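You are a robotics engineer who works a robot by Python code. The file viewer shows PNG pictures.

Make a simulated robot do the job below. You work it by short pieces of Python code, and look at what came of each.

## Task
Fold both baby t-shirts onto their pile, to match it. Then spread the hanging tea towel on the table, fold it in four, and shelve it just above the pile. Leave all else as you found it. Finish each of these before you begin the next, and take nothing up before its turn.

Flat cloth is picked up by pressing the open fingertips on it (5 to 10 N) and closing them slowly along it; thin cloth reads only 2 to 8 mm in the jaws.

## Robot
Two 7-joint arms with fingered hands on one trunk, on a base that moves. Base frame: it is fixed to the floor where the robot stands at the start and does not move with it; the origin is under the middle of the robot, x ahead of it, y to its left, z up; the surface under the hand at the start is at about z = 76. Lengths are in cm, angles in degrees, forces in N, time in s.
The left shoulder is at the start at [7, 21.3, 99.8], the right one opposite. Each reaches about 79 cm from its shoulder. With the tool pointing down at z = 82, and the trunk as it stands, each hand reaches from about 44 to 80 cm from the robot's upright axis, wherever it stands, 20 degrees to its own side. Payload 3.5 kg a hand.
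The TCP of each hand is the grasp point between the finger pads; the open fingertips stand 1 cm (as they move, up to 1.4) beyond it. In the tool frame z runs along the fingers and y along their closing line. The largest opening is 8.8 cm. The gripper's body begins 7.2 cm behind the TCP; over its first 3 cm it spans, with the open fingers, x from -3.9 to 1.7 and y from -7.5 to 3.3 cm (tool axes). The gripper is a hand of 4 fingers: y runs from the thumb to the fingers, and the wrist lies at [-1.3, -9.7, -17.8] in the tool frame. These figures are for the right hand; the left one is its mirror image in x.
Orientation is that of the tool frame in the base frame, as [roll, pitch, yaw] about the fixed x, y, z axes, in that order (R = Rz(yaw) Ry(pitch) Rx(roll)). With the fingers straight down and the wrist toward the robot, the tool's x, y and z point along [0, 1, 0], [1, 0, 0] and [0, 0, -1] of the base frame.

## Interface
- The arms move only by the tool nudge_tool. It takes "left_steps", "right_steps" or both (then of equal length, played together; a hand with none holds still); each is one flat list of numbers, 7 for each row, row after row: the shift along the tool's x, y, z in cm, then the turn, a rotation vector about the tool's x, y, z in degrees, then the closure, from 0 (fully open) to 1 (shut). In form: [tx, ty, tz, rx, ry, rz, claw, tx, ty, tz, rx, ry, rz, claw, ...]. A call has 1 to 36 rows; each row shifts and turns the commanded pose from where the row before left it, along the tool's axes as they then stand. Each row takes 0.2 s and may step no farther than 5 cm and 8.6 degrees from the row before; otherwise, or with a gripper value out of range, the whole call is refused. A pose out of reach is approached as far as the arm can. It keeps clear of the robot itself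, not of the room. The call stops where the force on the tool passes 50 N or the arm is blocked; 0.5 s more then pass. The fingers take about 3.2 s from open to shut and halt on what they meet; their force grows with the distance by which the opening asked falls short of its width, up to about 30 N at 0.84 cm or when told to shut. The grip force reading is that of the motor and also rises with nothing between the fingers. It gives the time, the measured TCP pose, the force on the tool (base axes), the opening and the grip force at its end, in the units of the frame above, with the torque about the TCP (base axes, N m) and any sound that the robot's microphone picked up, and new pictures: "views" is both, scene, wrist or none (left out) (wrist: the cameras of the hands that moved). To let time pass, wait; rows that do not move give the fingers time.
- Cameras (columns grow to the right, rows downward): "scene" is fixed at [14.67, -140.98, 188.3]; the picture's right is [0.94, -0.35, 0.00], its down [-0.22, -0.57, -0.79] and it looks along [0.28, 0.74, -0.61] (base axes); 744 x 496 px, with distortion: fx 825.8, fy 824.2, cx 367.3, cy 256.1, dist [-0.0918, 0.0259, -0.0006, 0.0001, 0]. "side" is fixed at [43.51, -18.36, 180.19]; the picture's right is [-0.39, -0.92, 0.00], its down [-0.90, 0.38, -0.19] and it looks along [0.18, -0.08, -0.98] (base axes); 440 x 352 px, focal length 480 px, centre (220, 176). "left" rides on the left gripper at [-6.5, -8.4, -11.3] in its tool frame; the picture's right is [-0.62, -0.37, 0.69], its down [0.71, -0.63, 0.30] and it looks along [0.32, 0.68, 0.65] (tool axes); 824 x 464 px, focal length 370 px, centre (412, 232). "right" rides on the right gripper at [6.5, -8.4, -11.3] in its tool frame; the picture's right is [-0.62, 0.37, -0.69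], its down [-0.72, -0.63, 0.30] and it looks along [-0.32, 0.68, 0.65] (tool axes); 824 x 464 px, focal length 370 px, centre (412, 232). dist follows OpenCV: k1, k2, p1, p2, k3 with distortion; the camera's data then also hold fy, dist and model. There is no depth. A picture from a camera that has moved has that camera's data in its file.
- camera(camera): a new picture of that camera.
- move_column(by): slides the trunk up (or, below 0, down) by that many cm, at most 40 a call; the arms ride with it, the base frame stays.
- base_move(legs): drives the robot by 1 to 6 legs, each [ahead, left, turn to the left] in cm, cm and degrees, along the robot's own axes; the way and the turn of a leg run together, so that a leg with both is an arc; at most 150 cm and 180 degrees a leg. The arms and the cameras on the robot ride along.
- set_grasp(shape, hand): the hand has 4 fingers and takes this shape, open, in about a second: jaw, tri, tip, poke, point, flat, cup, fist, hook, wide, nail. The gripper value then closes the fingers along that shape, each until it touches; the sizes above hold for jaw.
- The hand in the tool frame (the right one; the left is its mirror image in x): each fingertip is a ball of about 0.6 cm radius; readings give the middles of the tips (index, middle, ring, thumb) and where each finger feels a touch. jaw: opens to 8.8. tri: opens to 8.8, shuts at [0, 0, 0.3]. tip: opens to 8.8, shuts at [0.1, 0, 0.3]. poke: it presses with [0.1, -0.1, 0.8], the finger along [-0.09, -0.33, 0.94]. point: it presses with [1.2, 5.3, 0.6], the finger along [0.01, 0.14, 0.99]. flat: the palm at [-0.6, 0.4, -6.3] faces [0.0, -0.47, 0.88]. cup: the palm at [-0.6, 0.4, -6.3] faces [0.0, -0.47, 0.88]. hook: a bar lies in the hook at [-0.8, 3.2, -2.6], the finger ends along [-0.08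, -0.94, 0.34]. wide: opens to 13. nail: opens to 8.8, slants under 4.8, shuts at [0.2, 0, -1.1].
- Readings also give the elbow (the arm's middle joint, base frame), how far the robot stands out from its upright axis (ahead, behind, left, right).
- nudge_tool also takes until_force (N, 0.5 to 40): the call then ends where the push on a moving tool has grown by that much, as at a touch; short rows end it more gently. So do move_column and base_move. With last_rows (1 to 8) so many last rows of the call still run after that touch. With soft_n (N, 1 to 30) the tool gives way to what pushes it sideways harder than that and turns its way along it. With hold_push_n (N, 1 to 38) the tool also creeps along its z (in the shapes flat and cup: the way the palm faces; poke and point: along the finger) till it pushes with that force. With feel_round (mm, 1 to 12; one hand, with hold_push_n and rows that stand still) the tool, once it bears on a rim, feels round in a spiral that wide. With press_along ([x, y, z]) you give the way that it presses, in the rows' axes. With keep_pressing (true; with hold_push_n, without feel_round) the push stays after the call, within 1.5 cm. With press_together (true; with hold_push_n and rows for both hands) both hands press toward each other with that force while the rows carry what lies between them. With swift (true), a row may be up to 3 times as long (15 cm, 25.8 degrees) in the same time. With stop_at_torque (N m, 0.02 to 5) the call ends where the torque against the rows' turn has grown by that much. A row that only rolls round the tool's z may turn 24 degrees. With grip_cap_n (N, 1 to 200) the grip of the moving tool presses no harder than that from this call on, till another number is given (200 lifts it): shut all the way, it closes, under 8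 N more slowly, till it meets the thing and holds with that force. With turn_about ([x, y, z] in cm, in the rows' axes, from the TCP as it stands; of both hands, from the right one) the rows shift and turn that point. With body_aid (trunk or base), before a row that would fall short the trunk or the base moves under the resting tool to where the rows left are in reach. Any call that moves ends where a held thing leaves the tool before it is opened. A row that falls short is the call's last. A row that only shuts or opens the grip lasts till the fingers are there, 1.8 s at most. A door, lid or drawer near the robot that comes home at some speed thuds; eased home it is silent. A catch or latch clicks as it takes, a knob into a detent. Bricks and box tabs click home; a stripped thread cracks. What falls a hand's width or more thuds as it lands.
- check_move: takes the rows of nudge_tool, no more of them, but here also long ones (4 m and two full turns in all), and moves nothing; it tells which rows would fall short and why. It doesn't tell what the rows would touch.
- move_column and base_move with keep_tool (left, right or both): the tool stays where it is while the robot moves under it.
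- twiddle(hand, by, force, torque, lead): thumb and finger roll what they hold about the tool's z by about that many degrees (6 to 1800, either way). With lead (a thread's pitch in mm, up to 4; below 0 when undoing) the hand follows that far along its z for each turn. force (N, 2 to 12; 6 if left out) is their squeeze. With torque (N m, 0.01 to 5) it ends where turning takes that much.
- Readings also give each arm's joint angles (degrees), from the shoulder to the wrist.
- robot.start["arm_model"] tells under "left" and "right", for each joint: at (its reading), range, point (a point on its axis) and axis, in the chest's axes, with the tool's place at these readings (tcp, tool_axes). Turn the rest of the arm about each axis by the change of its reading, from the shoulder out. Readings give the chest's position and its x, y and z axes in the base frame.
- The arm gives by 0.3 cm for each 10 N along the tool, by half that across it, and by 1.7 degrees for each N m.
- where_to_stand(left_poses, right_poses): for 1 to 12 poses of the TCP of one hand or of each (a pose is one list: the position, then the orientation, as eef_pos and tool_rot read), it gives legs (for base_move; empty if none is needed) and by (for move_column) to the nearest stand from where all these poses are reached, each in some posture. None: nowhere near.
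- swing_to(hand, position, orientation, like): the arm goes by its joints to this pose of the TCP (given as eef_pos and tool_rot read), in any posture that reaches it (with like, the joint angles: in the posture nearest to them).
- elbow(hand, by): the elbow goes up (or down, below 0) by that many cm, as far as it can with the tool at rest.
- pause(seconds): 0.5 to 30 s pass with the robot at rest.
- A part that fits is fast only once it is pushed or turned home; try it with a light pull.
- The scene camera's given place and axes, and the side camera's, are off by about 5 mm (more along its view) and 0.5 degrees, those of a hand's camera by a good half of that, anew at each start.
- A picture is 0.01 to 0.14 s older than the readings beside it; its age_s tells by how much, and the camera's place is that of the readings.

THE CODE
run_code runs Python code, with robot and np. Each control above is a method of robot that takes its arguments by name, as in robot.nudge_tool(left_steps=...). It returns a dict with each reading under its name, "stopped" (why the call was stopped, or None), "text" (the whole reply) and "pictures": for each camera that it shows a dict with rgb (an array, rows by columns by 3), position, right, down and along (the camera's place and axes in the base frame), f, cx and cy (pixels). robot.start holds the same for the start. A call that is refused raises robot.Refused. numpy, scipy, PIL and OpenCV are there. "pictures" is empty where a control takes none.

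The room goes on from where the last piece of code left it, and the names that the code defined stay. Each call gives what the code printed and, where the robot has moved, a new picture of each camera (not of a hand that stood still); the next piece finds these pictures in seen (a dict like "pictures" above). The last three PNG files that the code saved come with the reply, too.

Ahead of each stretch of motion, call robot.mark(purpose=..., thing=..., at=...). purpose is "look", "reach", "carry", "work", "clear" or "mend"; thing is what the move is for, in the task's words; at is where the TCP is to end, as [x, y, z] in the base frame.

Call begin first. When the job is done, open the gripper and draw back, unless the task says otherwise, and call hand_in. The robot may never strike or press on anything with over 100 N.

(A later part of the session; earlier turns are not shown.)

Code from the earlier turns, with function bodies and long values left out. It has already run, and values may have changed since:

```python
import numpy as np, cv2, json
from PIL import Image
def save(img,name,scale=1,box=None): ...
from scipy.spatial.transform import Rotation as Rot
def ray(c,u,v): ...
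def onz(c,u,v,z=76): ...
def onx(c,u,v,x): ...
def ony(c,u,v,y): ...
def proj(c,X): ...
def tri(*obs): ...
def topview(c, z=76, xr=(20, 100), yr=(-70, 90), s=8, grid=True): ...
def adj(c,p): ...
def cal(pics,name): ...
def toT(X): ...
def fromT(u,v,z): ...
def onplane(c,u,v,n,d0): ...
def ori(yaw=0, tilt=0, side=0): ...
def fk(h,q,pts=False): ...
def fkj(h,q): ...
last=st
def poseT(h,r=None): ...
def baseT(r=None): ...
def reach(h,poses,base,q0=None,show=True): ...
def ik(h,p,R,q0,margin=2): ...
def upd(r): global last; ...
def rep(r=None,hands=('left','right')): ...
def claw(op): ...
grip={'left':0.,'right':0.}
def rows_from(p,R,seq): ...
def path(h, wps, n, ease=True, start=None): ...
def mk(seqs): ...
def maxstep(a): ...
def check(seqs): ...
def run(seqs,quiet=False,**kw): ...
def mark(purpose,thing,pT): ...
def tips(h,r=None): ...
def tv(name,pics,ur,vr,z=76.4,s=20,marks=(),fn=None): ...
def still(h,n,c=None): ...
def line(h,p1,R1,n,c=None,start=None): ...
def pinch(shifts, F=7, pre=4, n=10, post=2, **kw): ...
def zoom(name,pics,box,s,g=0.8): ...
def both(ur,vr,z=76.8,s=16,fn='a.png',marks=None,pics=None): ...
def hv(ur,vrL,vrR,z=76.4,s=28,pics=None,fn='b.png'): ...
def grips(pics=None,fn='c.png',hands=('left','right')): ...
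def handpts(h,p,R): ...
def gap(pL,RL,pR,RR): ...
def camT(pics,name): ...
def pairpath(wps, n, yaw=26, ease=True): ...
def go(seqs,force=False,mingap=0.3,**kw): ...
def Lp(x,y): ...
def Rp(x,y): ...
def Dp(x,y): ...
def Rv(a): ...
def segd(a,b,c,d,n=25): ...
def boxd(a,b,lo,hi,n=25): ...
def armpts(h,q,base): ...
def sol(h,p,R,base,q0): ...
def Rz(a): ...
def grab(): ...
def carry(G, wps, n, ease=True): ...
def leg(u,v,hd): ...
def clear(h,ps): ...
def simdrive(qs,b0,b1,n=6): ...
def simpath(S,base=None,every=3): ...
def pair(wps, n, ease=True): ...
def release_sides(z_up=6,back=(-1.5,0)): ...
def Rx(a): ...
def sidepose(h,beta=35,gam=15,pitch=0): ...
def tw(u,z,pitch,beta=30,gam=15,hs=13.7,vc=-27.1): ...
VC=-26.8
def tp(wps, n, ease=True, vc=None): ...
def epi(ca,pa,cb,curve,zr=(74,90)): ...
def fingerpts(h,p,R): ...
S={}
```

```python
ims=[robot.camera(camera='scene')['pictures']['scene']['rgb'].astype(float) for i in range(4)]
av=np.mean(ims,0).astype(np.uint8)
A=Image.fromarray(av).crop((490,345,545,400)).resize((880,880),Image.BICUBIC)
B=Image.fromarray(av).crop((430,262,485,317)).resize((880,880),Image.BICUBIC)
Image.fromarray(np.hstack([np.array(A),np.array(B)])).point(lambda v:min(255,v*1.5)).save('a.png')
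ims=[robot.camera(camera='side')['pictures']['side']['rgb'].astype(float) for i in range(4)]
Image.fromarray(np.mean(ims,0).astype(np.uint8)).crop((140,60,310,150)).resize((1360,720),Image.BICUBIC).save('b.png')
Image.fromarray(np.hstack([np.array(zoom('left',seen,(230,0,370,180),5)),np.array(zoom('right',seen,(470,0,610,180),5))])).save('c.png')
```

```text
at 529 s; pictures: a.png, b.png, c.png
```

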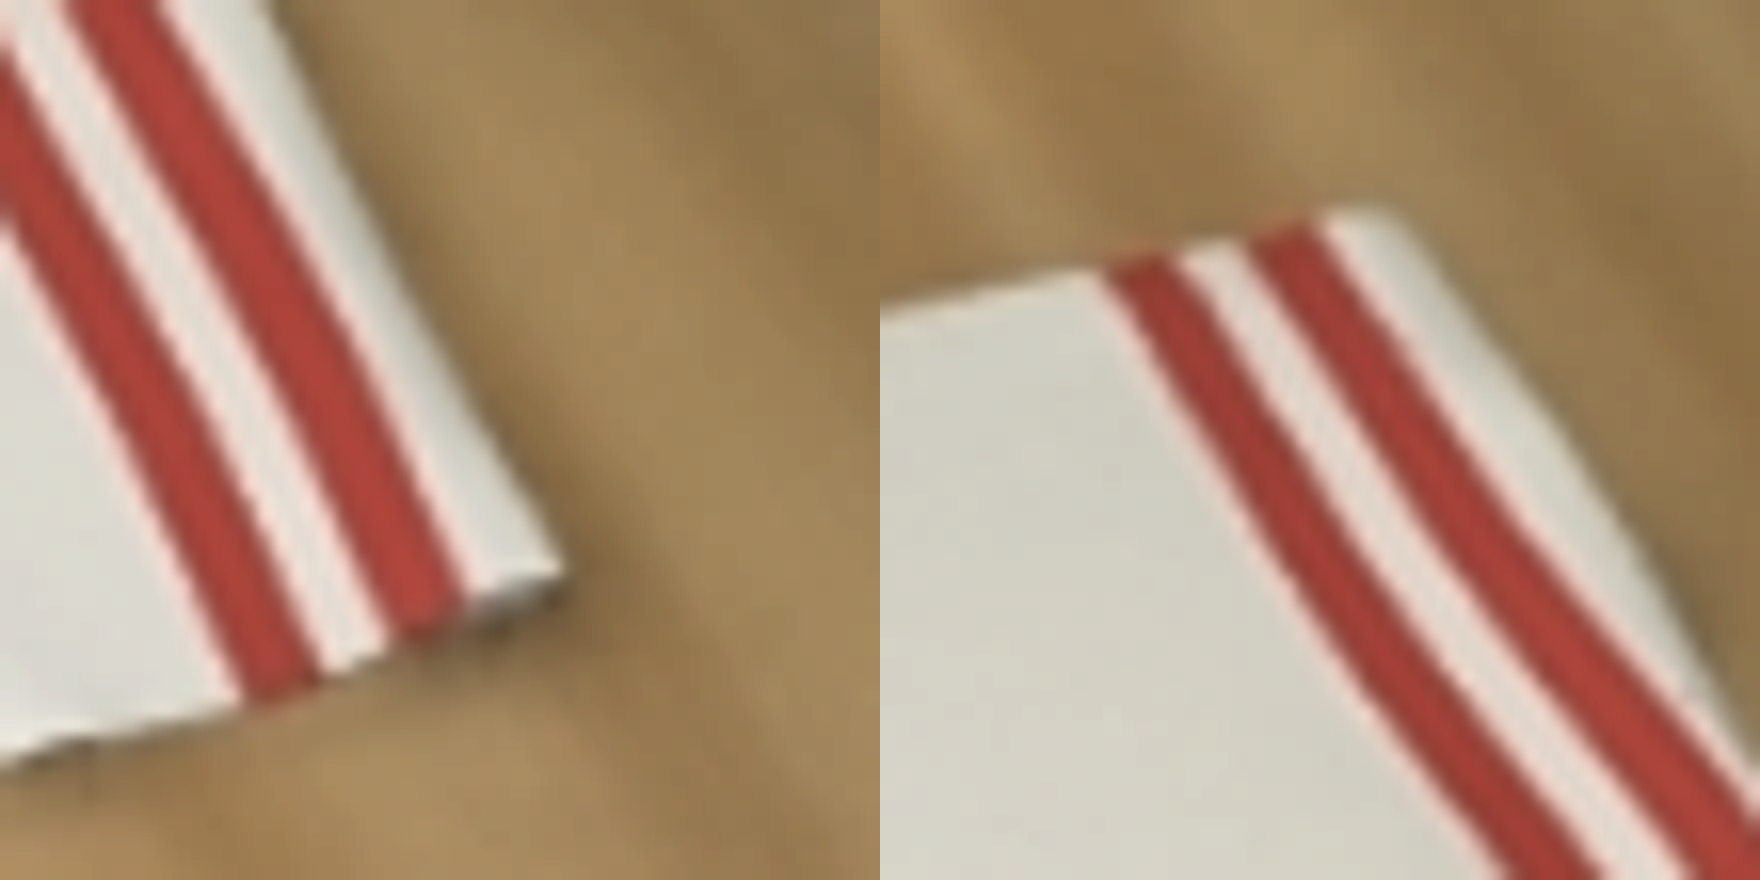

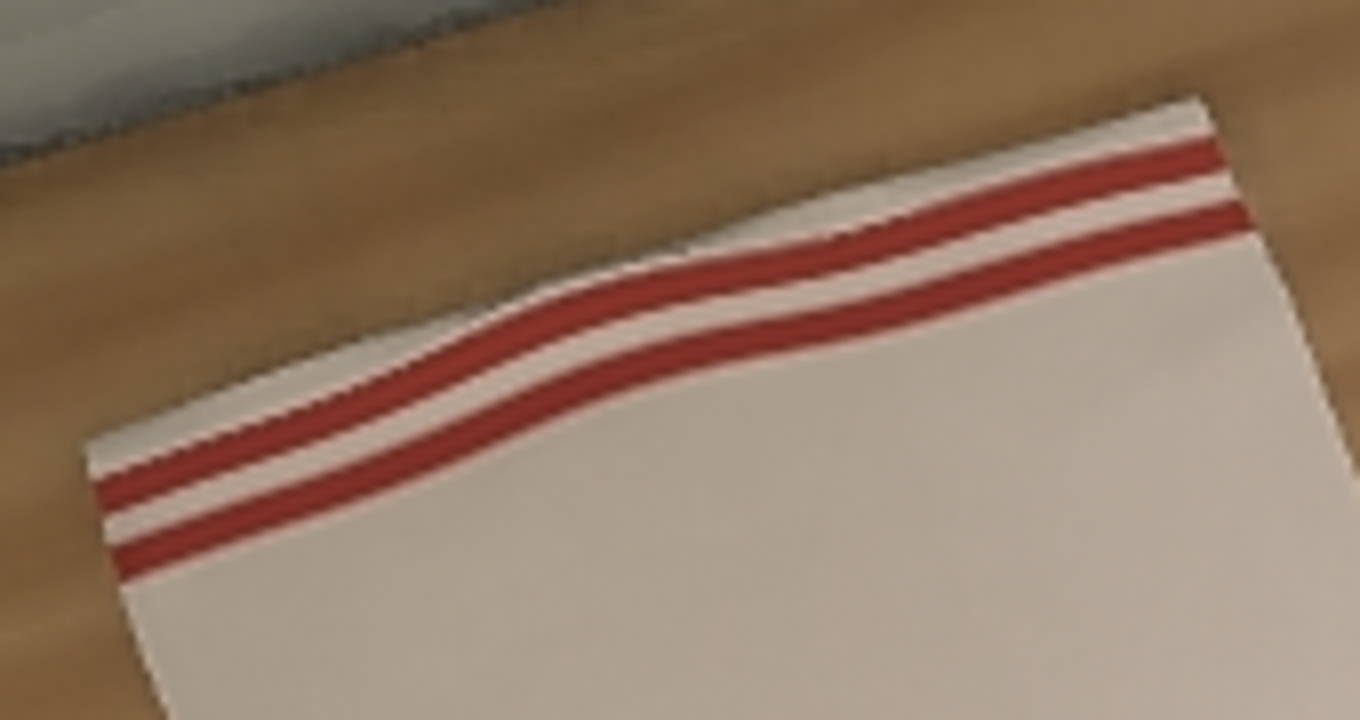

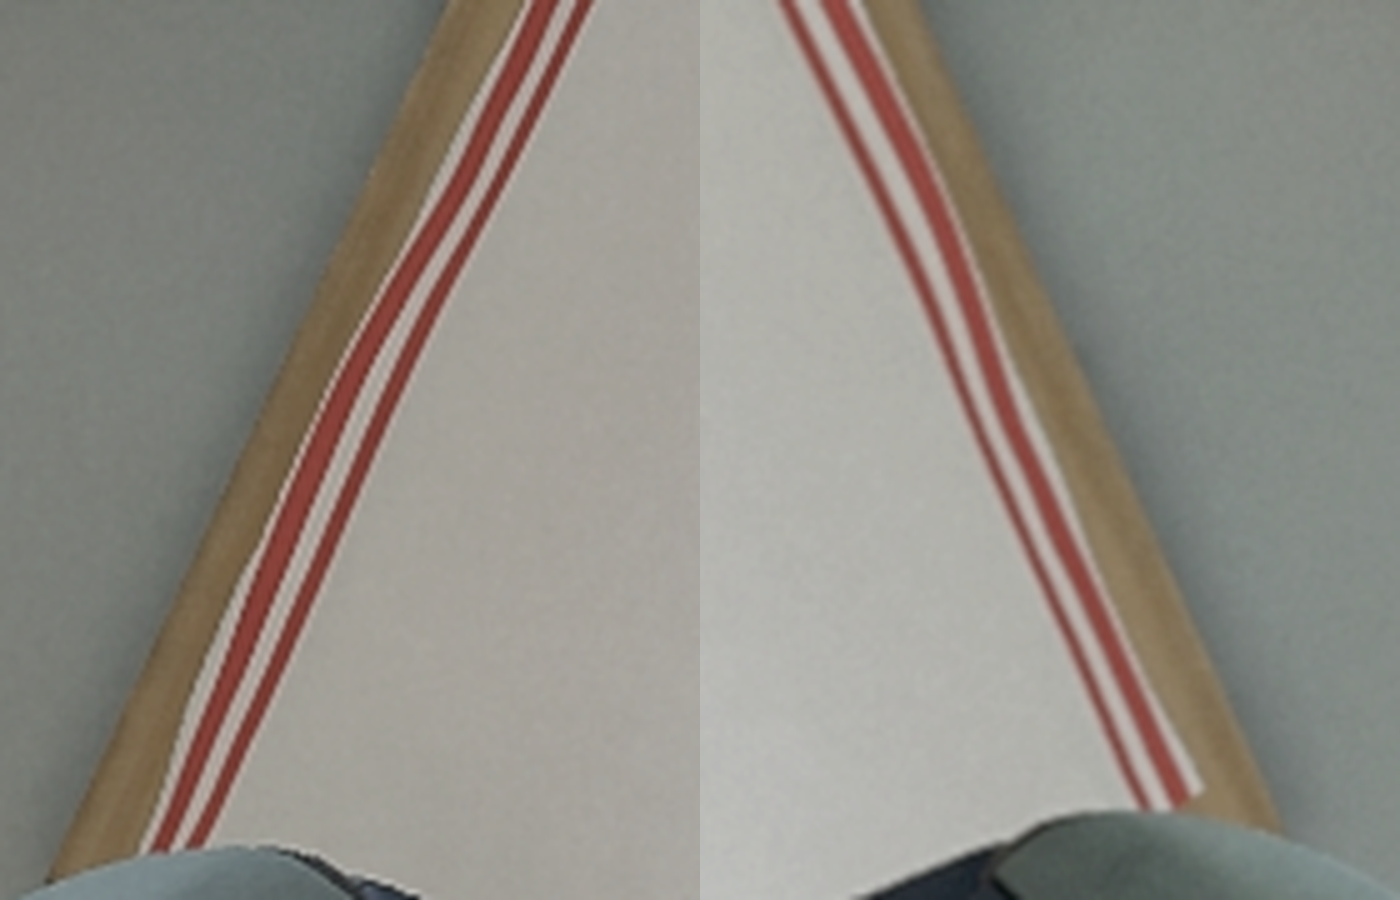

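```python
def tf(wps,n,ease=True,vc=None,hs=14.5,dv=(0,0),du=(0,0)):
    # (u,z,pitch,yaw,claw,t)
    vc=VC if vc is None else vc
    L=[((u+du[0],vc+hs+dv[0],z),Rv(a)@ori(-yw),c,t) for u,z,a,yw,c,t in wps]
    R=[((u+du[1],vc-hs+dv[1],z),Rv(a)@ori(yw),c,t) for u,z,a,yw,c,t in wps]
    return dict(left=path('left',L,n,ease),right=path('right',R,n,ease))
for yw in (0,10):
    S=tf([(50,92,20,yw,1,0.4),(38,79,32,yw,1,0.8),(34,78,20,yw,1,1)],20)
    print('yaw',yw); print(robot.check_move(**mk(S))['text'][:400]); simpath(S)
for bu in (12,14,16):
  for yw in (0,10):
    q,e,ps=sol('left',(83,-11.6,76.9),ori(-yw),(bu,-26.8,0,116.8),last['left_joint angles']); print(bu,yw,round(e,2),q.round(0),clear('left',ps))
```

```text
yaw 0
right hand would fall short: row 11, 12, 13, 14, 15 (row 11: the arm would meet the robot's body; short by 0.4 cm and 0.0 degrees; another posture of the arm reaches the last pose; with body_aid the robot looks for a place from which the rows are in reach)
left fingertips at the last pose, as now bent (base frame): [[34.5, -16.1, 78.3], [34.6, -14.7, 78.4], [34.8, -13.3, 78.7], [31.1, -15.3, 77.1]
left min clear [54.3 26.5 52.4 42.2] err 0.0 [76, 28, 39, 134, 34, 104, -13]
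right min clear [ 84.3  71.8 106.2  42.1] err 0.0 [77, 27, 38, 134, 34, 103, -12]
yaw 10
every row is in reach
left fingertips at the last pose, as now bent (base frame): [[34.4, -16.4, 78.3], [34.7, -15.0, 78.4], [35.1, -13.7, 78.8], [31.1, -14.9, 77.1]]
right fingertips at the last pose, as now bent (base frame): [[31.8, -43.7, 78.2], [31.9, -45.1, 78.3], [32.0, -46.4, 78.7], [28.3, -44.5, 77.0]]
left min clear [54.8 27.1 51.6 41.9] err 0.0 [85, 16, 26, 135, 32, 101, -7]
right min clear [ 85.1  73.6 107.1  41.9] err 0.0 [86, 15, 25, 134, 31, 100, -6]
12 0 0.07 [ 76.  -5.   9.  17.  10. -21.  -8.] [38.4 36.  70.6 13.2]
12 10 0.15 [ 75.  -2.  12.  14.   4. -24. -18.] [37.3 35.  70.1 13.1]
14 0 0.01 [ 80.   6.  53.  34.  30.   1. -46.] [38.4 31.4 68.4 13. ]
14 10 0.01 [ 81.   8.  48.  35.  23.  -6. -51.] [37.3 30.4 67.5 12.9]
16 0 0.01 [ 81.  13.  59.  47.  32.  10. -48.] [38.4 27.8 65.5 12.2]
16 10 0.01 [ 83.  14.  54.  48.  25.   3. -54.] [37.3 27.  64.7 12.4]
at 529 s; pictures: scene, side
```

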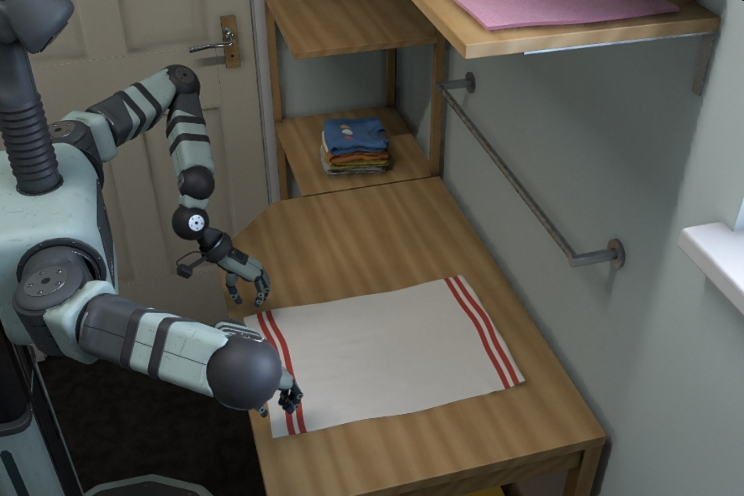

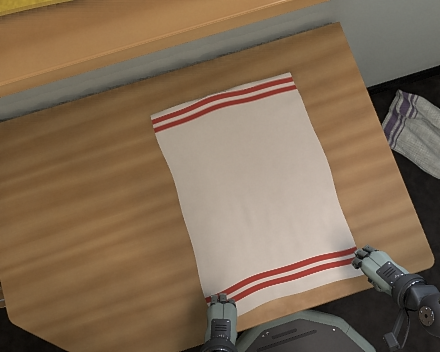

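```python
mark('reach','tea towel',(82.3,-26.4,77))
r=upd(robot.base_move(legs=[leg(14.8,-26.6,0)])); rep(r)
c=claw(2.5)
S=tf([(68,84,4,12,c,0.55),(82.3,80.6,0,10,c,1)],15,vc=-26.1,hs=14.5,du=(-0.1,0.3))
check(S); simpath(S)
r=go(S,views='both')
hv((72,90),(-20,-3),(-50,-33),z=76.7,s=30)
```

```text
t 530.4 stopped None base [ 14.5 -26.3   0.3 116.8]
  left [ 50.05 -12.08  82.46] z [-0.  0. -1.] y [ 0.94 -0.34 -0.  ] F [-0.6, -0.2, 0.5] open 2.36 grip 0.0 q [96, 50, 48, 140, 32, 55, -47]
  right [ 50.16 -40.67  82.55] z [-0.01  0.   -1.  ] y [ 0.94  0.35 -0.01] F [0.7, 0.0, -1.0] open 2.44 grip 0.0 q [99, 46, 45, 140, 31, 55, -43]
{'left_steps': (np.float64(2.68), np.float64(1.36)), 'right_steps': (np.float64(2.7), np.float64(1.42))}
every row is in reach
left fingertips at the last pose, as now bent (base frame): [[82.3, -20.1, 80.3], [82.7, -18.7, 80.4], [83.2, -17.4, 80.7], [78.9, -18.6, 80.4]]
right fingertips at the last pose, as now bent (base frame): [[80.2, -47.3, 80.4], [80.3, -48.7, 80.4], [80.5, -50.1, 80.7], [76.5, -48.1, 80.4]]
left min clear [37.5 16.4 50.7 11.1] err 0.0 [87, 15, 57, 50, 30, 3, -55]
right min clear [ 70.2  71.7 108.7  10.8] err 0.0 [87, 14, 54, 49, 28, 1, -52]
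gap (np.float64(14.7), 0, 0)
t 534.0 stopped None base [ 14.5 -26.3   0.3 116.8]
  left [ 82.14 -11.65  80.76] z [ 0.  0. -1.] y [ 0.98 -0.18  0.  ] F [-0.2, -0.3, 0.2] open 2.36 grip 0.0 q [89, 17, 55, 57, 29, 5, -52]
  right [ 82.51 -40.54  80.7 ] z [ 0.  0. -1.] y [0.98 0.18 0.01] F [0.4, -0.1, -1.2] open 2.46 grip 0.1 q [90, 15, 51, 55, 27, 3, -48]
at 534 s; pictures: scene, right, left, side, b.png
```

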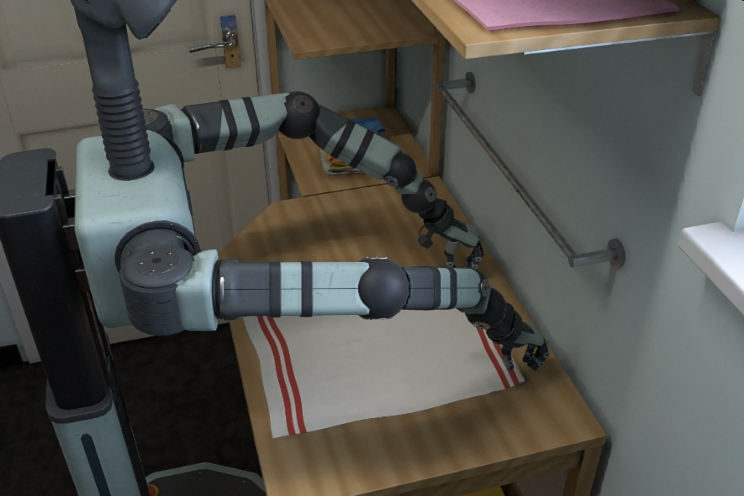

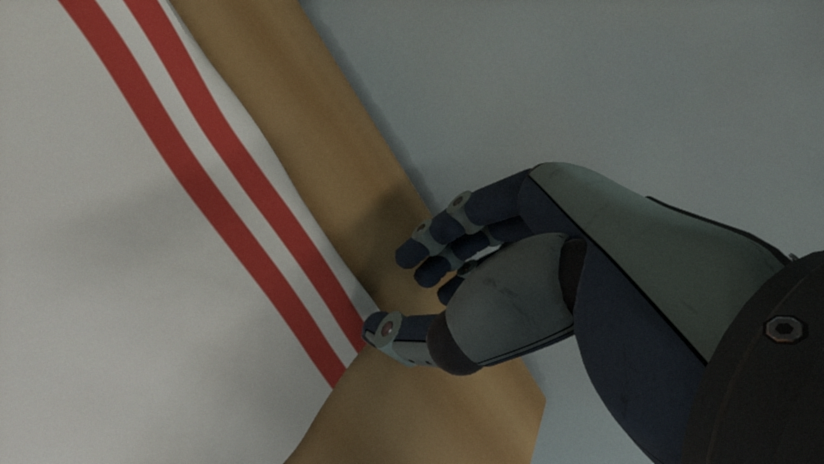

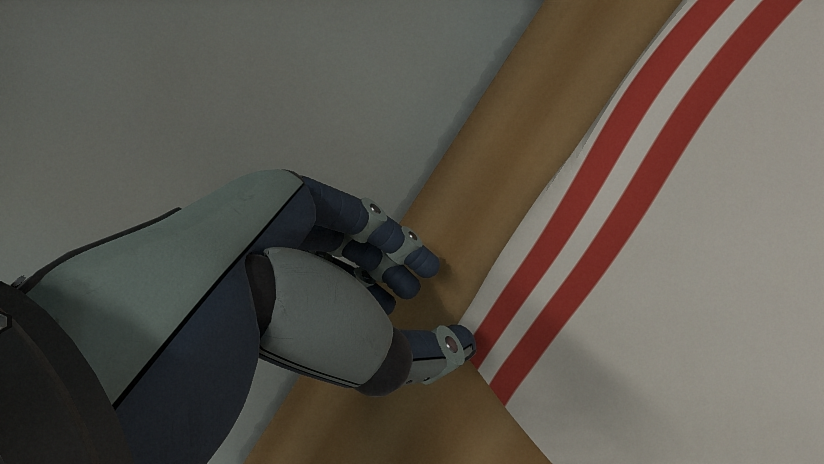

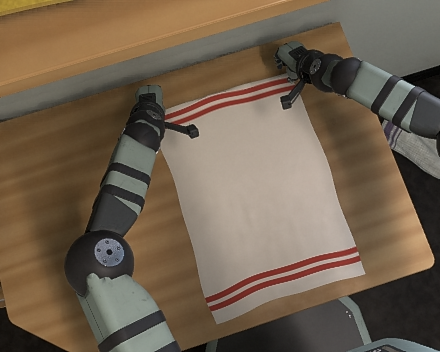

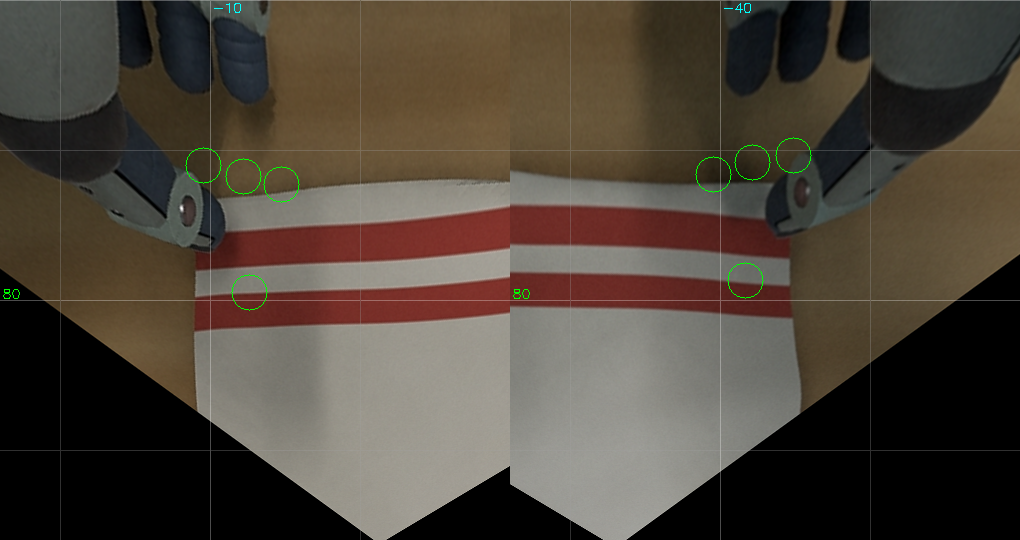

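```python
pl,Rl=poseT('left'); pr,Rr=poseT('right')
tl=np.array([pl[0]+0.4,pl[1]-0.25,76.9]); tr=np.array([pr[0]+0.45,pr[1]+0.65,76.9])
S=dict(left=path('left',[(tl+[0,0,1.4],ori(-10),grip['left'],2),(tl,ori(-10),grip['left'],5)],5,ease=False),right=path('right',[(tr+[0,0,1.4],ori(10),grip['right'],2),(tr,ori(10),grip['right'],5)],5,ease=False))
r=go(S,until_force=3)
r=pinch({'left':-1.2,'right':-1.2},F=6,pre=4,n=8,post=2,grip_cap_n=16,views='both')
```

```text
gap (np.float64(13.7), 0, 0)
t 536.1 stopped stopped in row 5 (right hand): the force on the tool changed by as much as was asked; the commanded pose now lies on the row's line, as far along as the tool got base [ 14.5 -26.3   0.3 116.8]
  left [ 82.58 -11.91  77.49] z [ 0.  0. -1.] y [ 0.98 -0.18  0.  ] F [-0.2, 0.1, 0.1] open 2.35 grip 0.0 q [84, 14, 53, 48, 25, 2, -53]
  right [ 83.05 -39.86  77.56] z [-0. -0. -1.] y [ 0.98  0.18 -0.  ] F [0.5, 0.3, 0.4] open 2.56 grip 0.2 q [84, 10, 50, 46, 25, 0, -49]
t 539.4 stopped None base [ 14.5 -26.3   0.3 116.9]
  left [ 81.56 -11.72  77.08] z [ 0.01 -0.   -1.  ] y [ 0.99 -0.17  0.01] F [1.4, -0.1, 6.4] open 0.61 grip 16.4 q [84, 16, 53, 53, 24, 5, -52]
  right [ 82.07 -40.14  77.51] z [ 0.01 -0.   -1.  ] y [0.99 0.17 0.01] F [3.2, -0.6, 6.8] open 0.61 grip 16.1 q [86, 12, 50, 51, 24, 4, -48]
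at 540 s; pictures: scene, right, left, side
```

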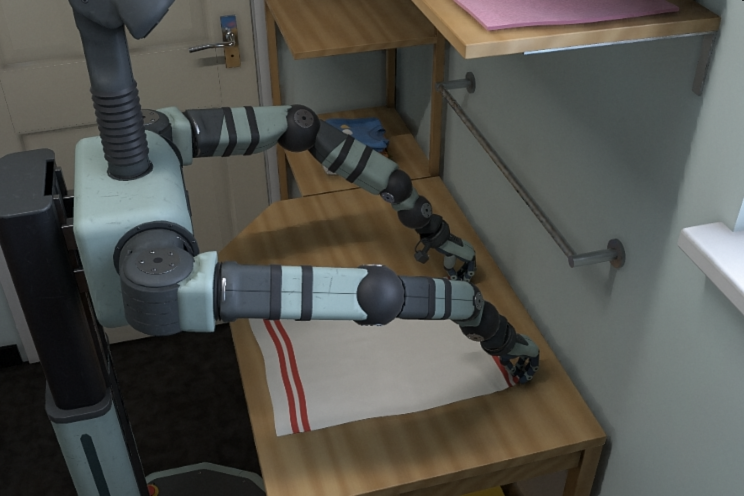

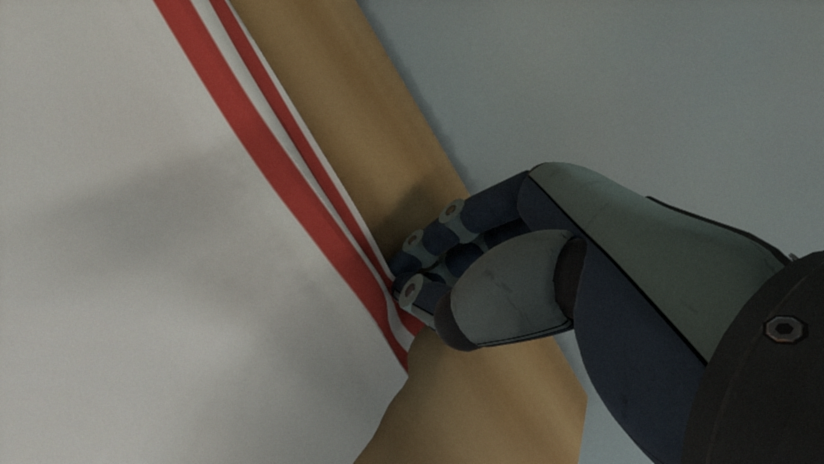

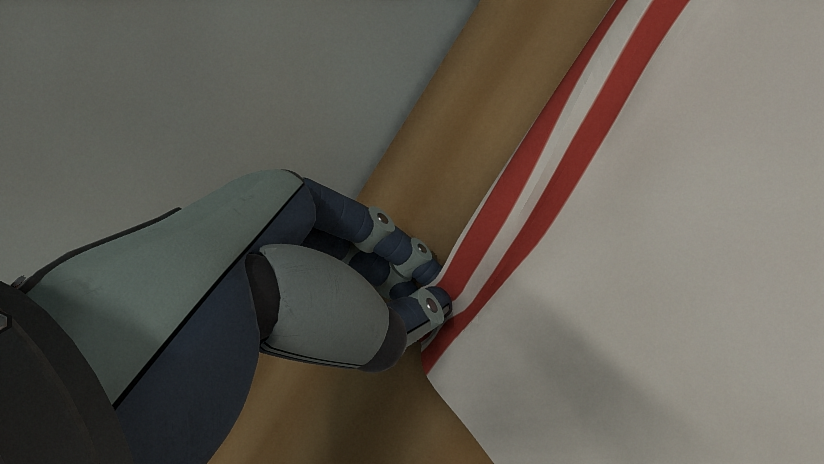

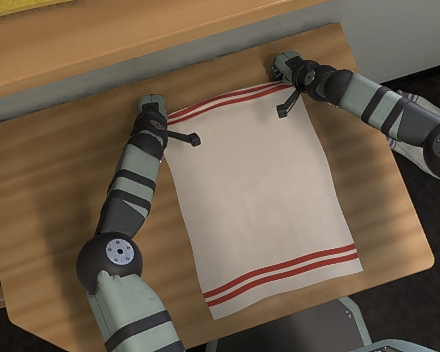

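```python
mark('work','tea towel',(40,-26.2,78.3))
S=tf([(81.6,83.5,2,10,1,0.36),(76.5,90,6,10,1,0.68),(69,94,10,10,1,1)],15,vc=-26.0,hs=14.3,du=(-0.2,0.2))
simpath(S)
r=go(S,views='both')
P=both((28,95),(-55,0),z=76.4,s=11,marks=[])
```

```text
left min clear [37.9 20.4 55.7 10.5] err 0.0 [113, 38, 57, 114, 44, 33, -33]
right min clear [ 70.   70.3 108.6  10.2] err 0.0 [114, 37, 54, 113, 42, 32, -32]
gap (np.float64(14.1), 0, 0)
t 543.1 stopped None base [ 14.5 -26.3   0.3 116.8]
  left [ 68.66 -11.65  93.79] z [ 0.17  0.   -0.99] y [ 0.97 -0.18  0.16] F [-0.1, 0.2, -0.4] open 0.55 grip 16.5 q [114, 40, 56, 116, 44, 34, -33]
  right [ 69.05 -40.29  93.62] z [ 0.16 -0.   -0.99] y [0.97 0.18 0.16] F [0.8, 0.6, -0.9] open 0.6 grip 15.9 q [116, 34, 52, 115, 43, 32, -29]
at 543 s; pictures: scene, right, left, side, a.png
```

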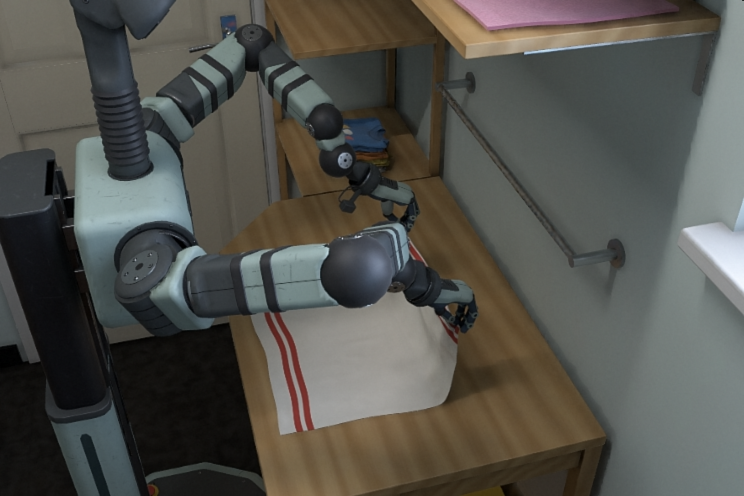

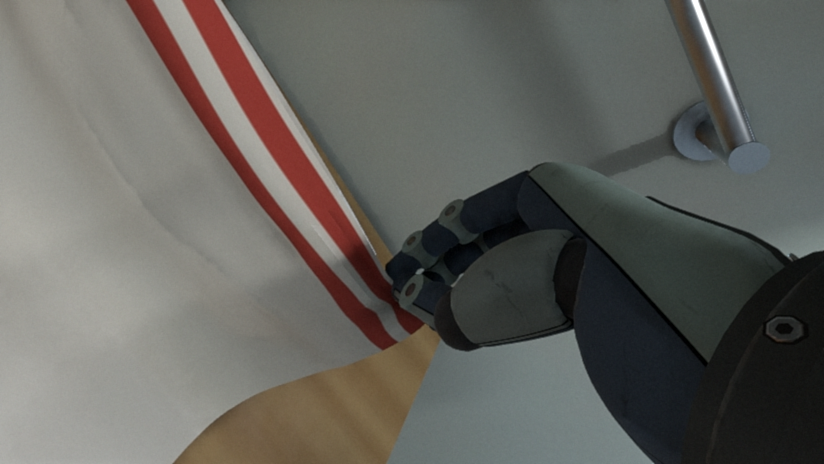

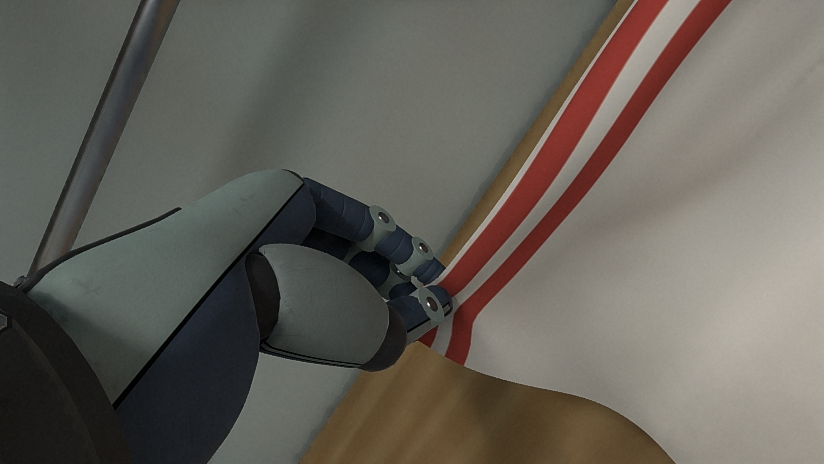

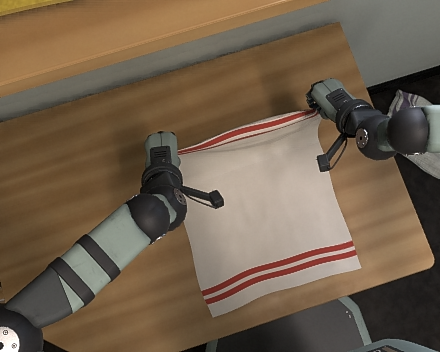

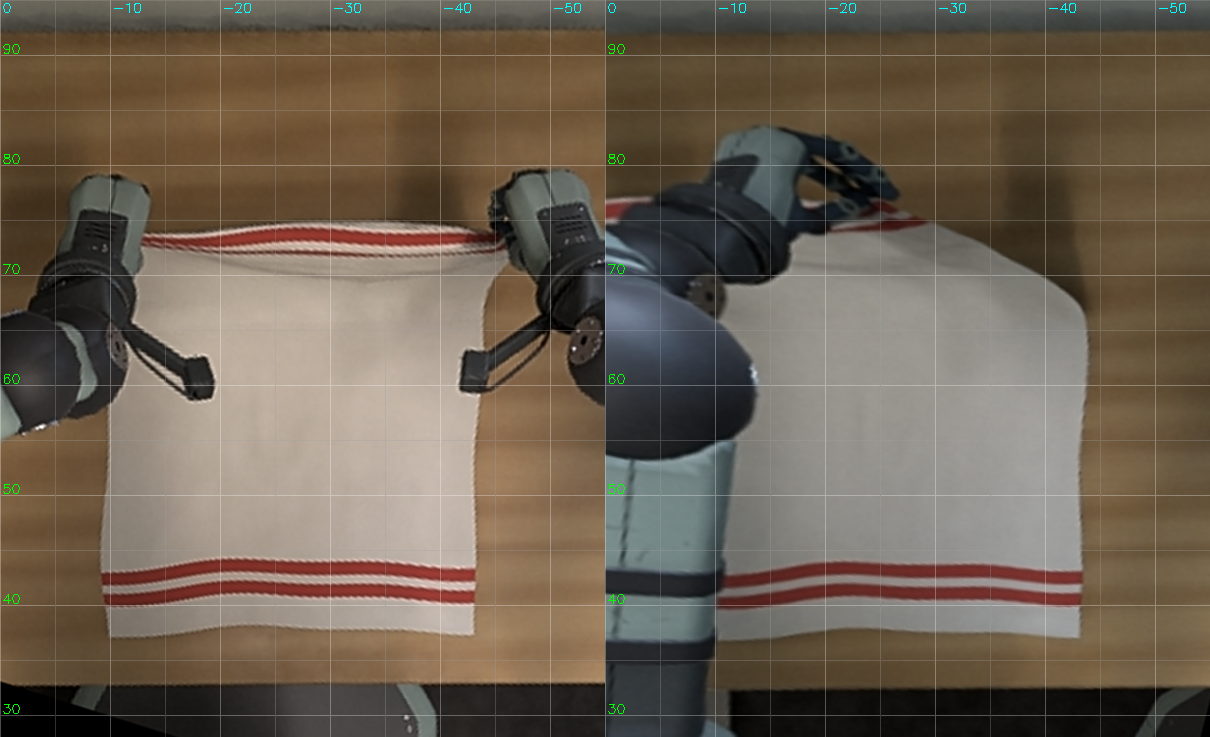

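```python
r=upd(robot.base_move(legs=[leg(-0.5,-26.6,0)])); rep(r)
S=tf([(47,87.5,21,12,1,0.55),(42,81,30,12,1,1)],11,vc=-26.1,hs=14.35,du=(0,0.1))
simpath(S)
r=go(S,views='both')
P=both((28,70),(-52,-2),z=76.8,s=13)
```

```text
t 545.6 stopped None base [-1.000e-01 -2.680e+01 -2.000e-01  1.168e+02]
  left [ 53.89 -12.25  93.88] z [ 0.17  0.   -0.99] y [ 0.97 -0.18  0.17] F [-0.8, -0.5, 0.6] open 0.55 grip 15.9 q [114, 40, 56, 116, 44, 34, -33]
  right [ 54.11 -40.88  93.8 ] z [ 0.16 -0.01 -0.99] y [0.97 0.17 0.16] F [0.5, 0.4, -1.0] open 0.6 grip 16.2 q [116, 35, 52, 115, 43, 32, -29]
left min clear [56.6 28.2 53.9 39.6] err 0.0 [100, -2, 9, 128, 13, 94, -3]
right min clear [ 83.   72.4 107.6  39.4] err 0.0 [99, 0, 13, 127, 13, 93, -7]
gap (np.float64(14.4), 0, 0)
t 549.3 stopped None base [-1.000e-01 -2.680e+01 -2.000e-01  1.168e+02]
  left [ 42.08 -11.78  80.92] z [ 0.5  -0.   -0.87] y [ 0.85 -0.21  0.49] F [-0.4, 0.0, 0.6] open 0.55 grip 15.9 q [48, 46, 58, 125, -84, 47, -158]
  right [ 42.22 -40.37  80.97] z [ 0.49 -0.   -0.87] y [0.85 0.21 0.48] F [0.5, 0.6, -1.0] open 0.58 grip 16.2 q [99, -16, -8, 127, -34, 94, -29]
at 550 s; pictures: scene, right, left, side, a.png
```

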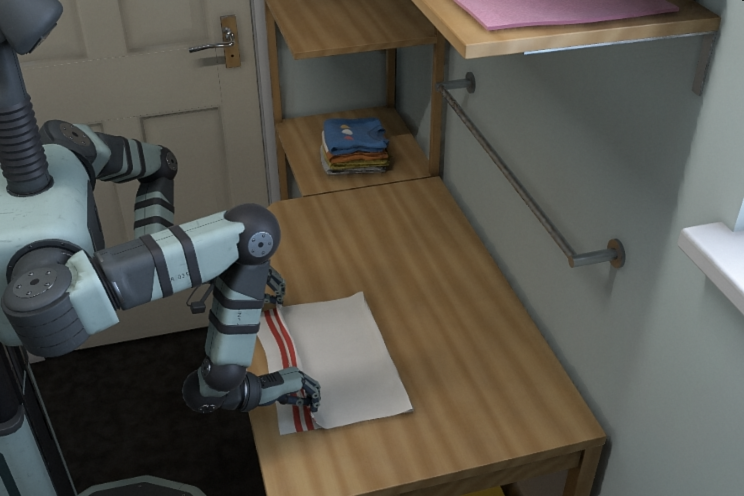

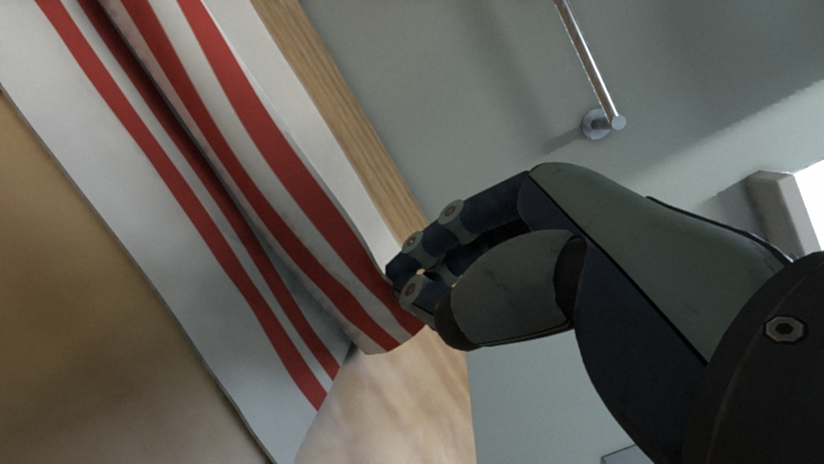

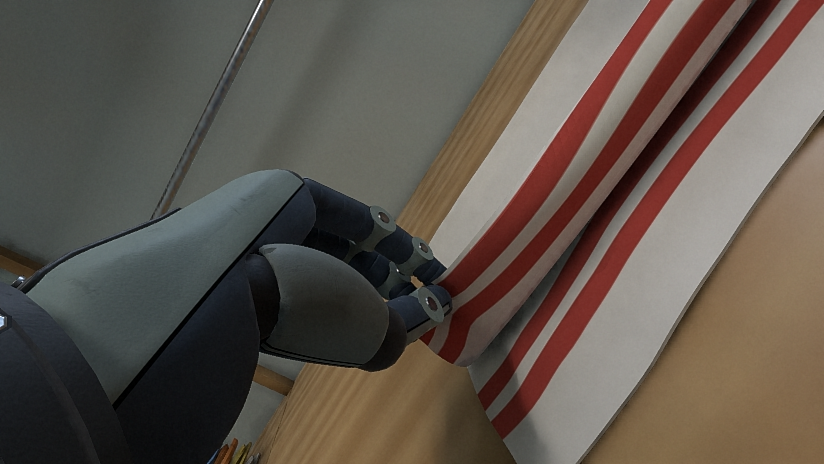

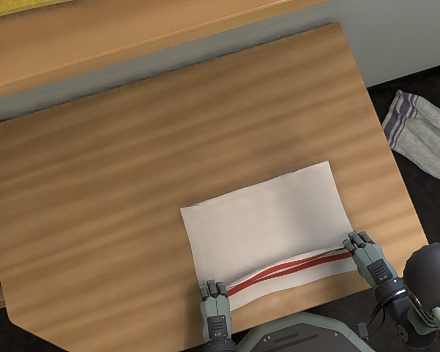

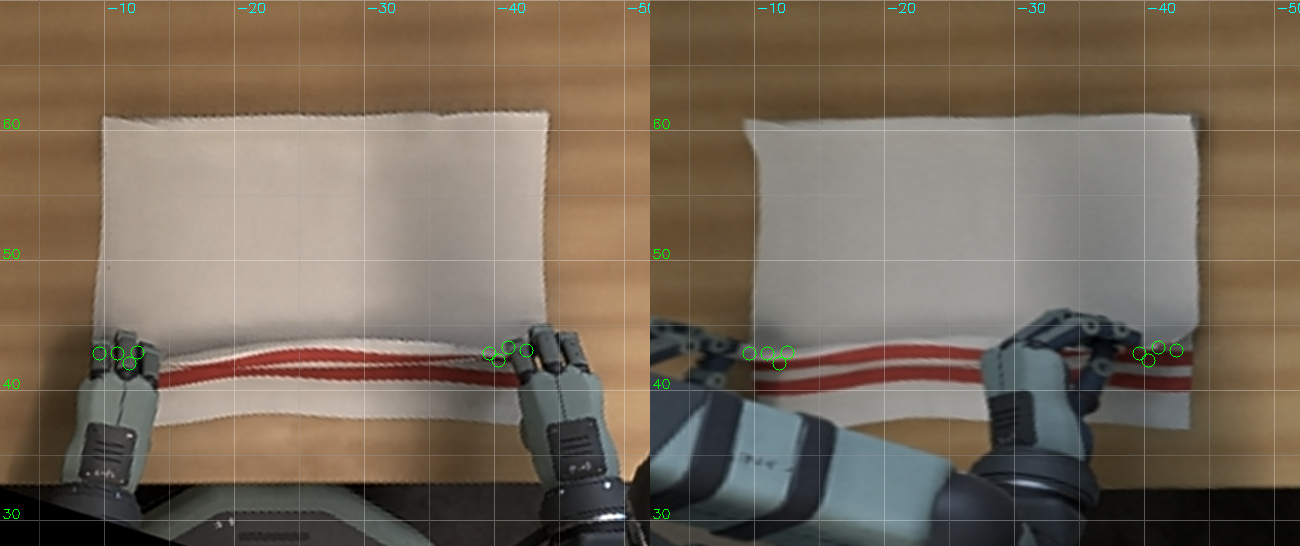

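```python
print(last['text'])
for pt in (36,42,48):
    S=tf([(39.2,78.3,pt,12,1,1)],6,vc=-26.1,hs=14.4,du=(0,0.1))
    print(pt,robot.check_move(**mk(S))['text'][:420]); simpath(S)
```

```text
time_s: 549.3
left_eef_pos: [40.82, -15.6, 80.92]
left_tool_rot: [150.5, -5.7, 74.3]
left_ft_force: [-0.4, 0.0, 0.6]
left_torque: [0.02, 0.04, 0.01]
left_opening: 0.55
left_grasp_force: 15.9
left_shape: jaw
left_fingertips: [[-0.62, 0.87, 0.35], [0.87, 0.63, 0.13], [2.27, 0.44, -0.06], [-0.19, -0.06, 0.01]]
left_joint angles: [47.5, 46.3, 58.1, 124.6, -83.8, 46.9, -158.0]
left_elbow: [23.6, 11.71, 100.69]
right_eef_pos: [38.33, -44.08, 80.97]
right_tool_rot: [150.9, 6.0, 95.2]
right_ft_force: [0.5, 0.6, -1.0]
right_torque: [-0.01, -0.08, -0.1]
right_opening: 0.58
right_grasp_force: 16.2
right_shape: jaw
right_fingertips: [[0.62, 0.68, 0.27], [-0.94, 0.88, 0.21], [-2.3, 0.41, 0.06], [0.01, 0.24, -0.24]]
right_joint angles: [99.0, -16.5, -7.5, 126.9, -34.3, 94.4, -28.9]
right_elbow: [31.52, -43.51, 118.41]
left joints allow a turn about the tool's z of: [180.0, 0.0]
right joints allow a turn about the tool's z of: [60.0, -10.0]
trunk travel left (down, up): [-73.1, 10.9]
robot x, y, heading: [-2.57, -26.67, -5.5]
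stands out: [45.0, 26.0, 48.0, 28.0]
chest position: [-2.21, -26.83, 116.79]
chest axes: [[0.9954, -0.0955, -0.0026], [0.0955, 0.9954, -0.0009], [0.0026, 0.0006, 1.0]]
stops so far: 1
36 every row is in reach
left fingertips at the last pose, as now bent (base frame): [[38.7, -16.1, 78.5], [38.8, -14.6, 78.6], [38.9, -13.2, 78.8], [37.9, -15.4, 78.2]]
right fingertips at the last pose, as now bent (base frame): [[36.1, -43.3, 78.4], [36.2, -44.8, 78.6], [35.9, -46.2, 78.7], [35.5, -44.0, 78.5]]
left min clear [63.6 41.4 51.7 56.1] err 0.0 [9, 46, 97, 120, -68, 26, -167]
right min clear [ 85.4  72.  107.2  44.2] err 0.0 [87, -2, 10, 123, 11, 107, -9]
42 every row is in reach
left fingertips at the last pose, as now bent (base frame): [[38.7, -16.1, 78.6], [38.8, -14.6, 78.7], [38.9, -13.2, 78.9], [37.9, -15.4, 78.2]]
right fingertips at the last pose, as now bent (base frame): [[36.0, -43.3, 78.5], [36.2, -44.8, 78.7], [35.9, -46.2, 78.8], [35.4, -44.0, 78.5]]
left min clear [64.4 42.5 52.3 56.7] err 0.0 [4, 44, 100, 116, -69, 17, -168]
right min clear [ 85.4  72.  107.1  44.6] err 0.2 [84, -7, 5, 120, 1, 113, -13]
48 right hand would fall short: row 5, 6 (row 5: joint 6 at its end (1 is at the shoulder); short by 0.6 cm and 2.0 degrees; another posture of the arm reaches the last pose; with body_aid the robot looks for a place from which the rows are in reach)
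left fingertips at the last pose, as now bent (base frame): [[38.7, -16.1, 78.7], [38.7, -14.6, 78.8], [38.8, -13.2, 79.0], [37.9, -15.4, 78.2]]
right fingertips at the las
left min clear [65.2 43.5 52.9 57.3] err 0.0 [1, 42, 103, 112, -69, 8, -168]
right min clear [ 85.4  72.  107.   44.6] err 1.8 [84, -7, 4, 118, 0, 113, -13]
at 550 s; pictures: scene, side
```

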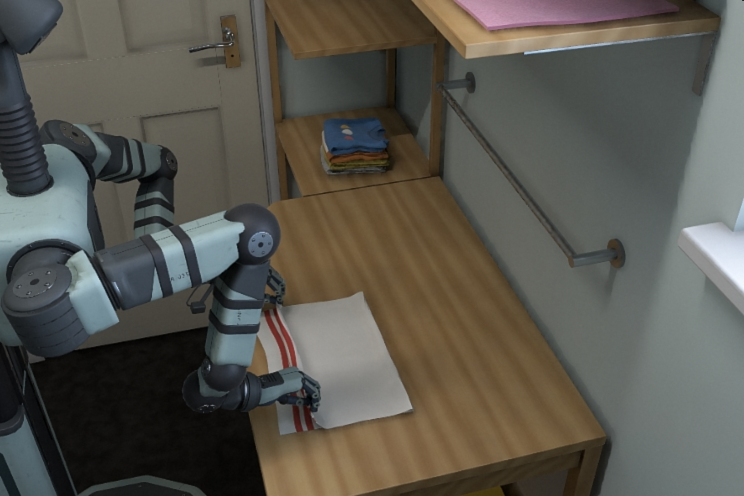

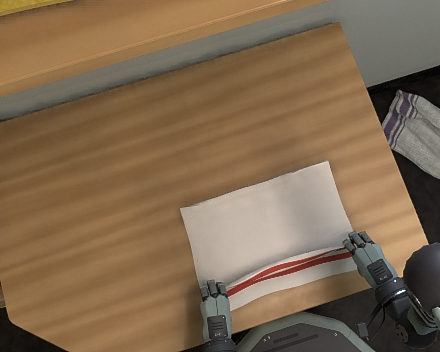

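```python
S=tf([(40.3,79.4,37,12,1,0.55),(39.1,78.3,41,12,1,1)],6,vc=-26.1,hs=14.5,du=(0,0.1))
r=go(S,views='both',until_force=4)
P=both((28,70),(-52,-2),z=76.8,s=13)
```

```text
gap (np.float64(15.1), 0, 0)
t 552.0 stopped None base [-1.000e-01 -2.680e+01 -2.000e-01  1.168e+02]
  left [ 39.14 -11.62  78.37] z [ 0.66  0.   -0.75] y [ 0.74 -0.21  0.64] F [-0.2, 0.0, 0.4] open 0.54 grip 16.2 q [22, 45, 76, 116, -84, 23, -165]
  right [ 39.17 -40.64  78.24] z [ 0.66 -0.   -0.75] y [0.73 0.21 0.65] F [0.3, 1.2, -0.6] open 0.58 grip 15.9 q [84, -14, -4, 120, -16, 115, -19]
at 552 s; pictures: scene, right, left, side, a.png
```

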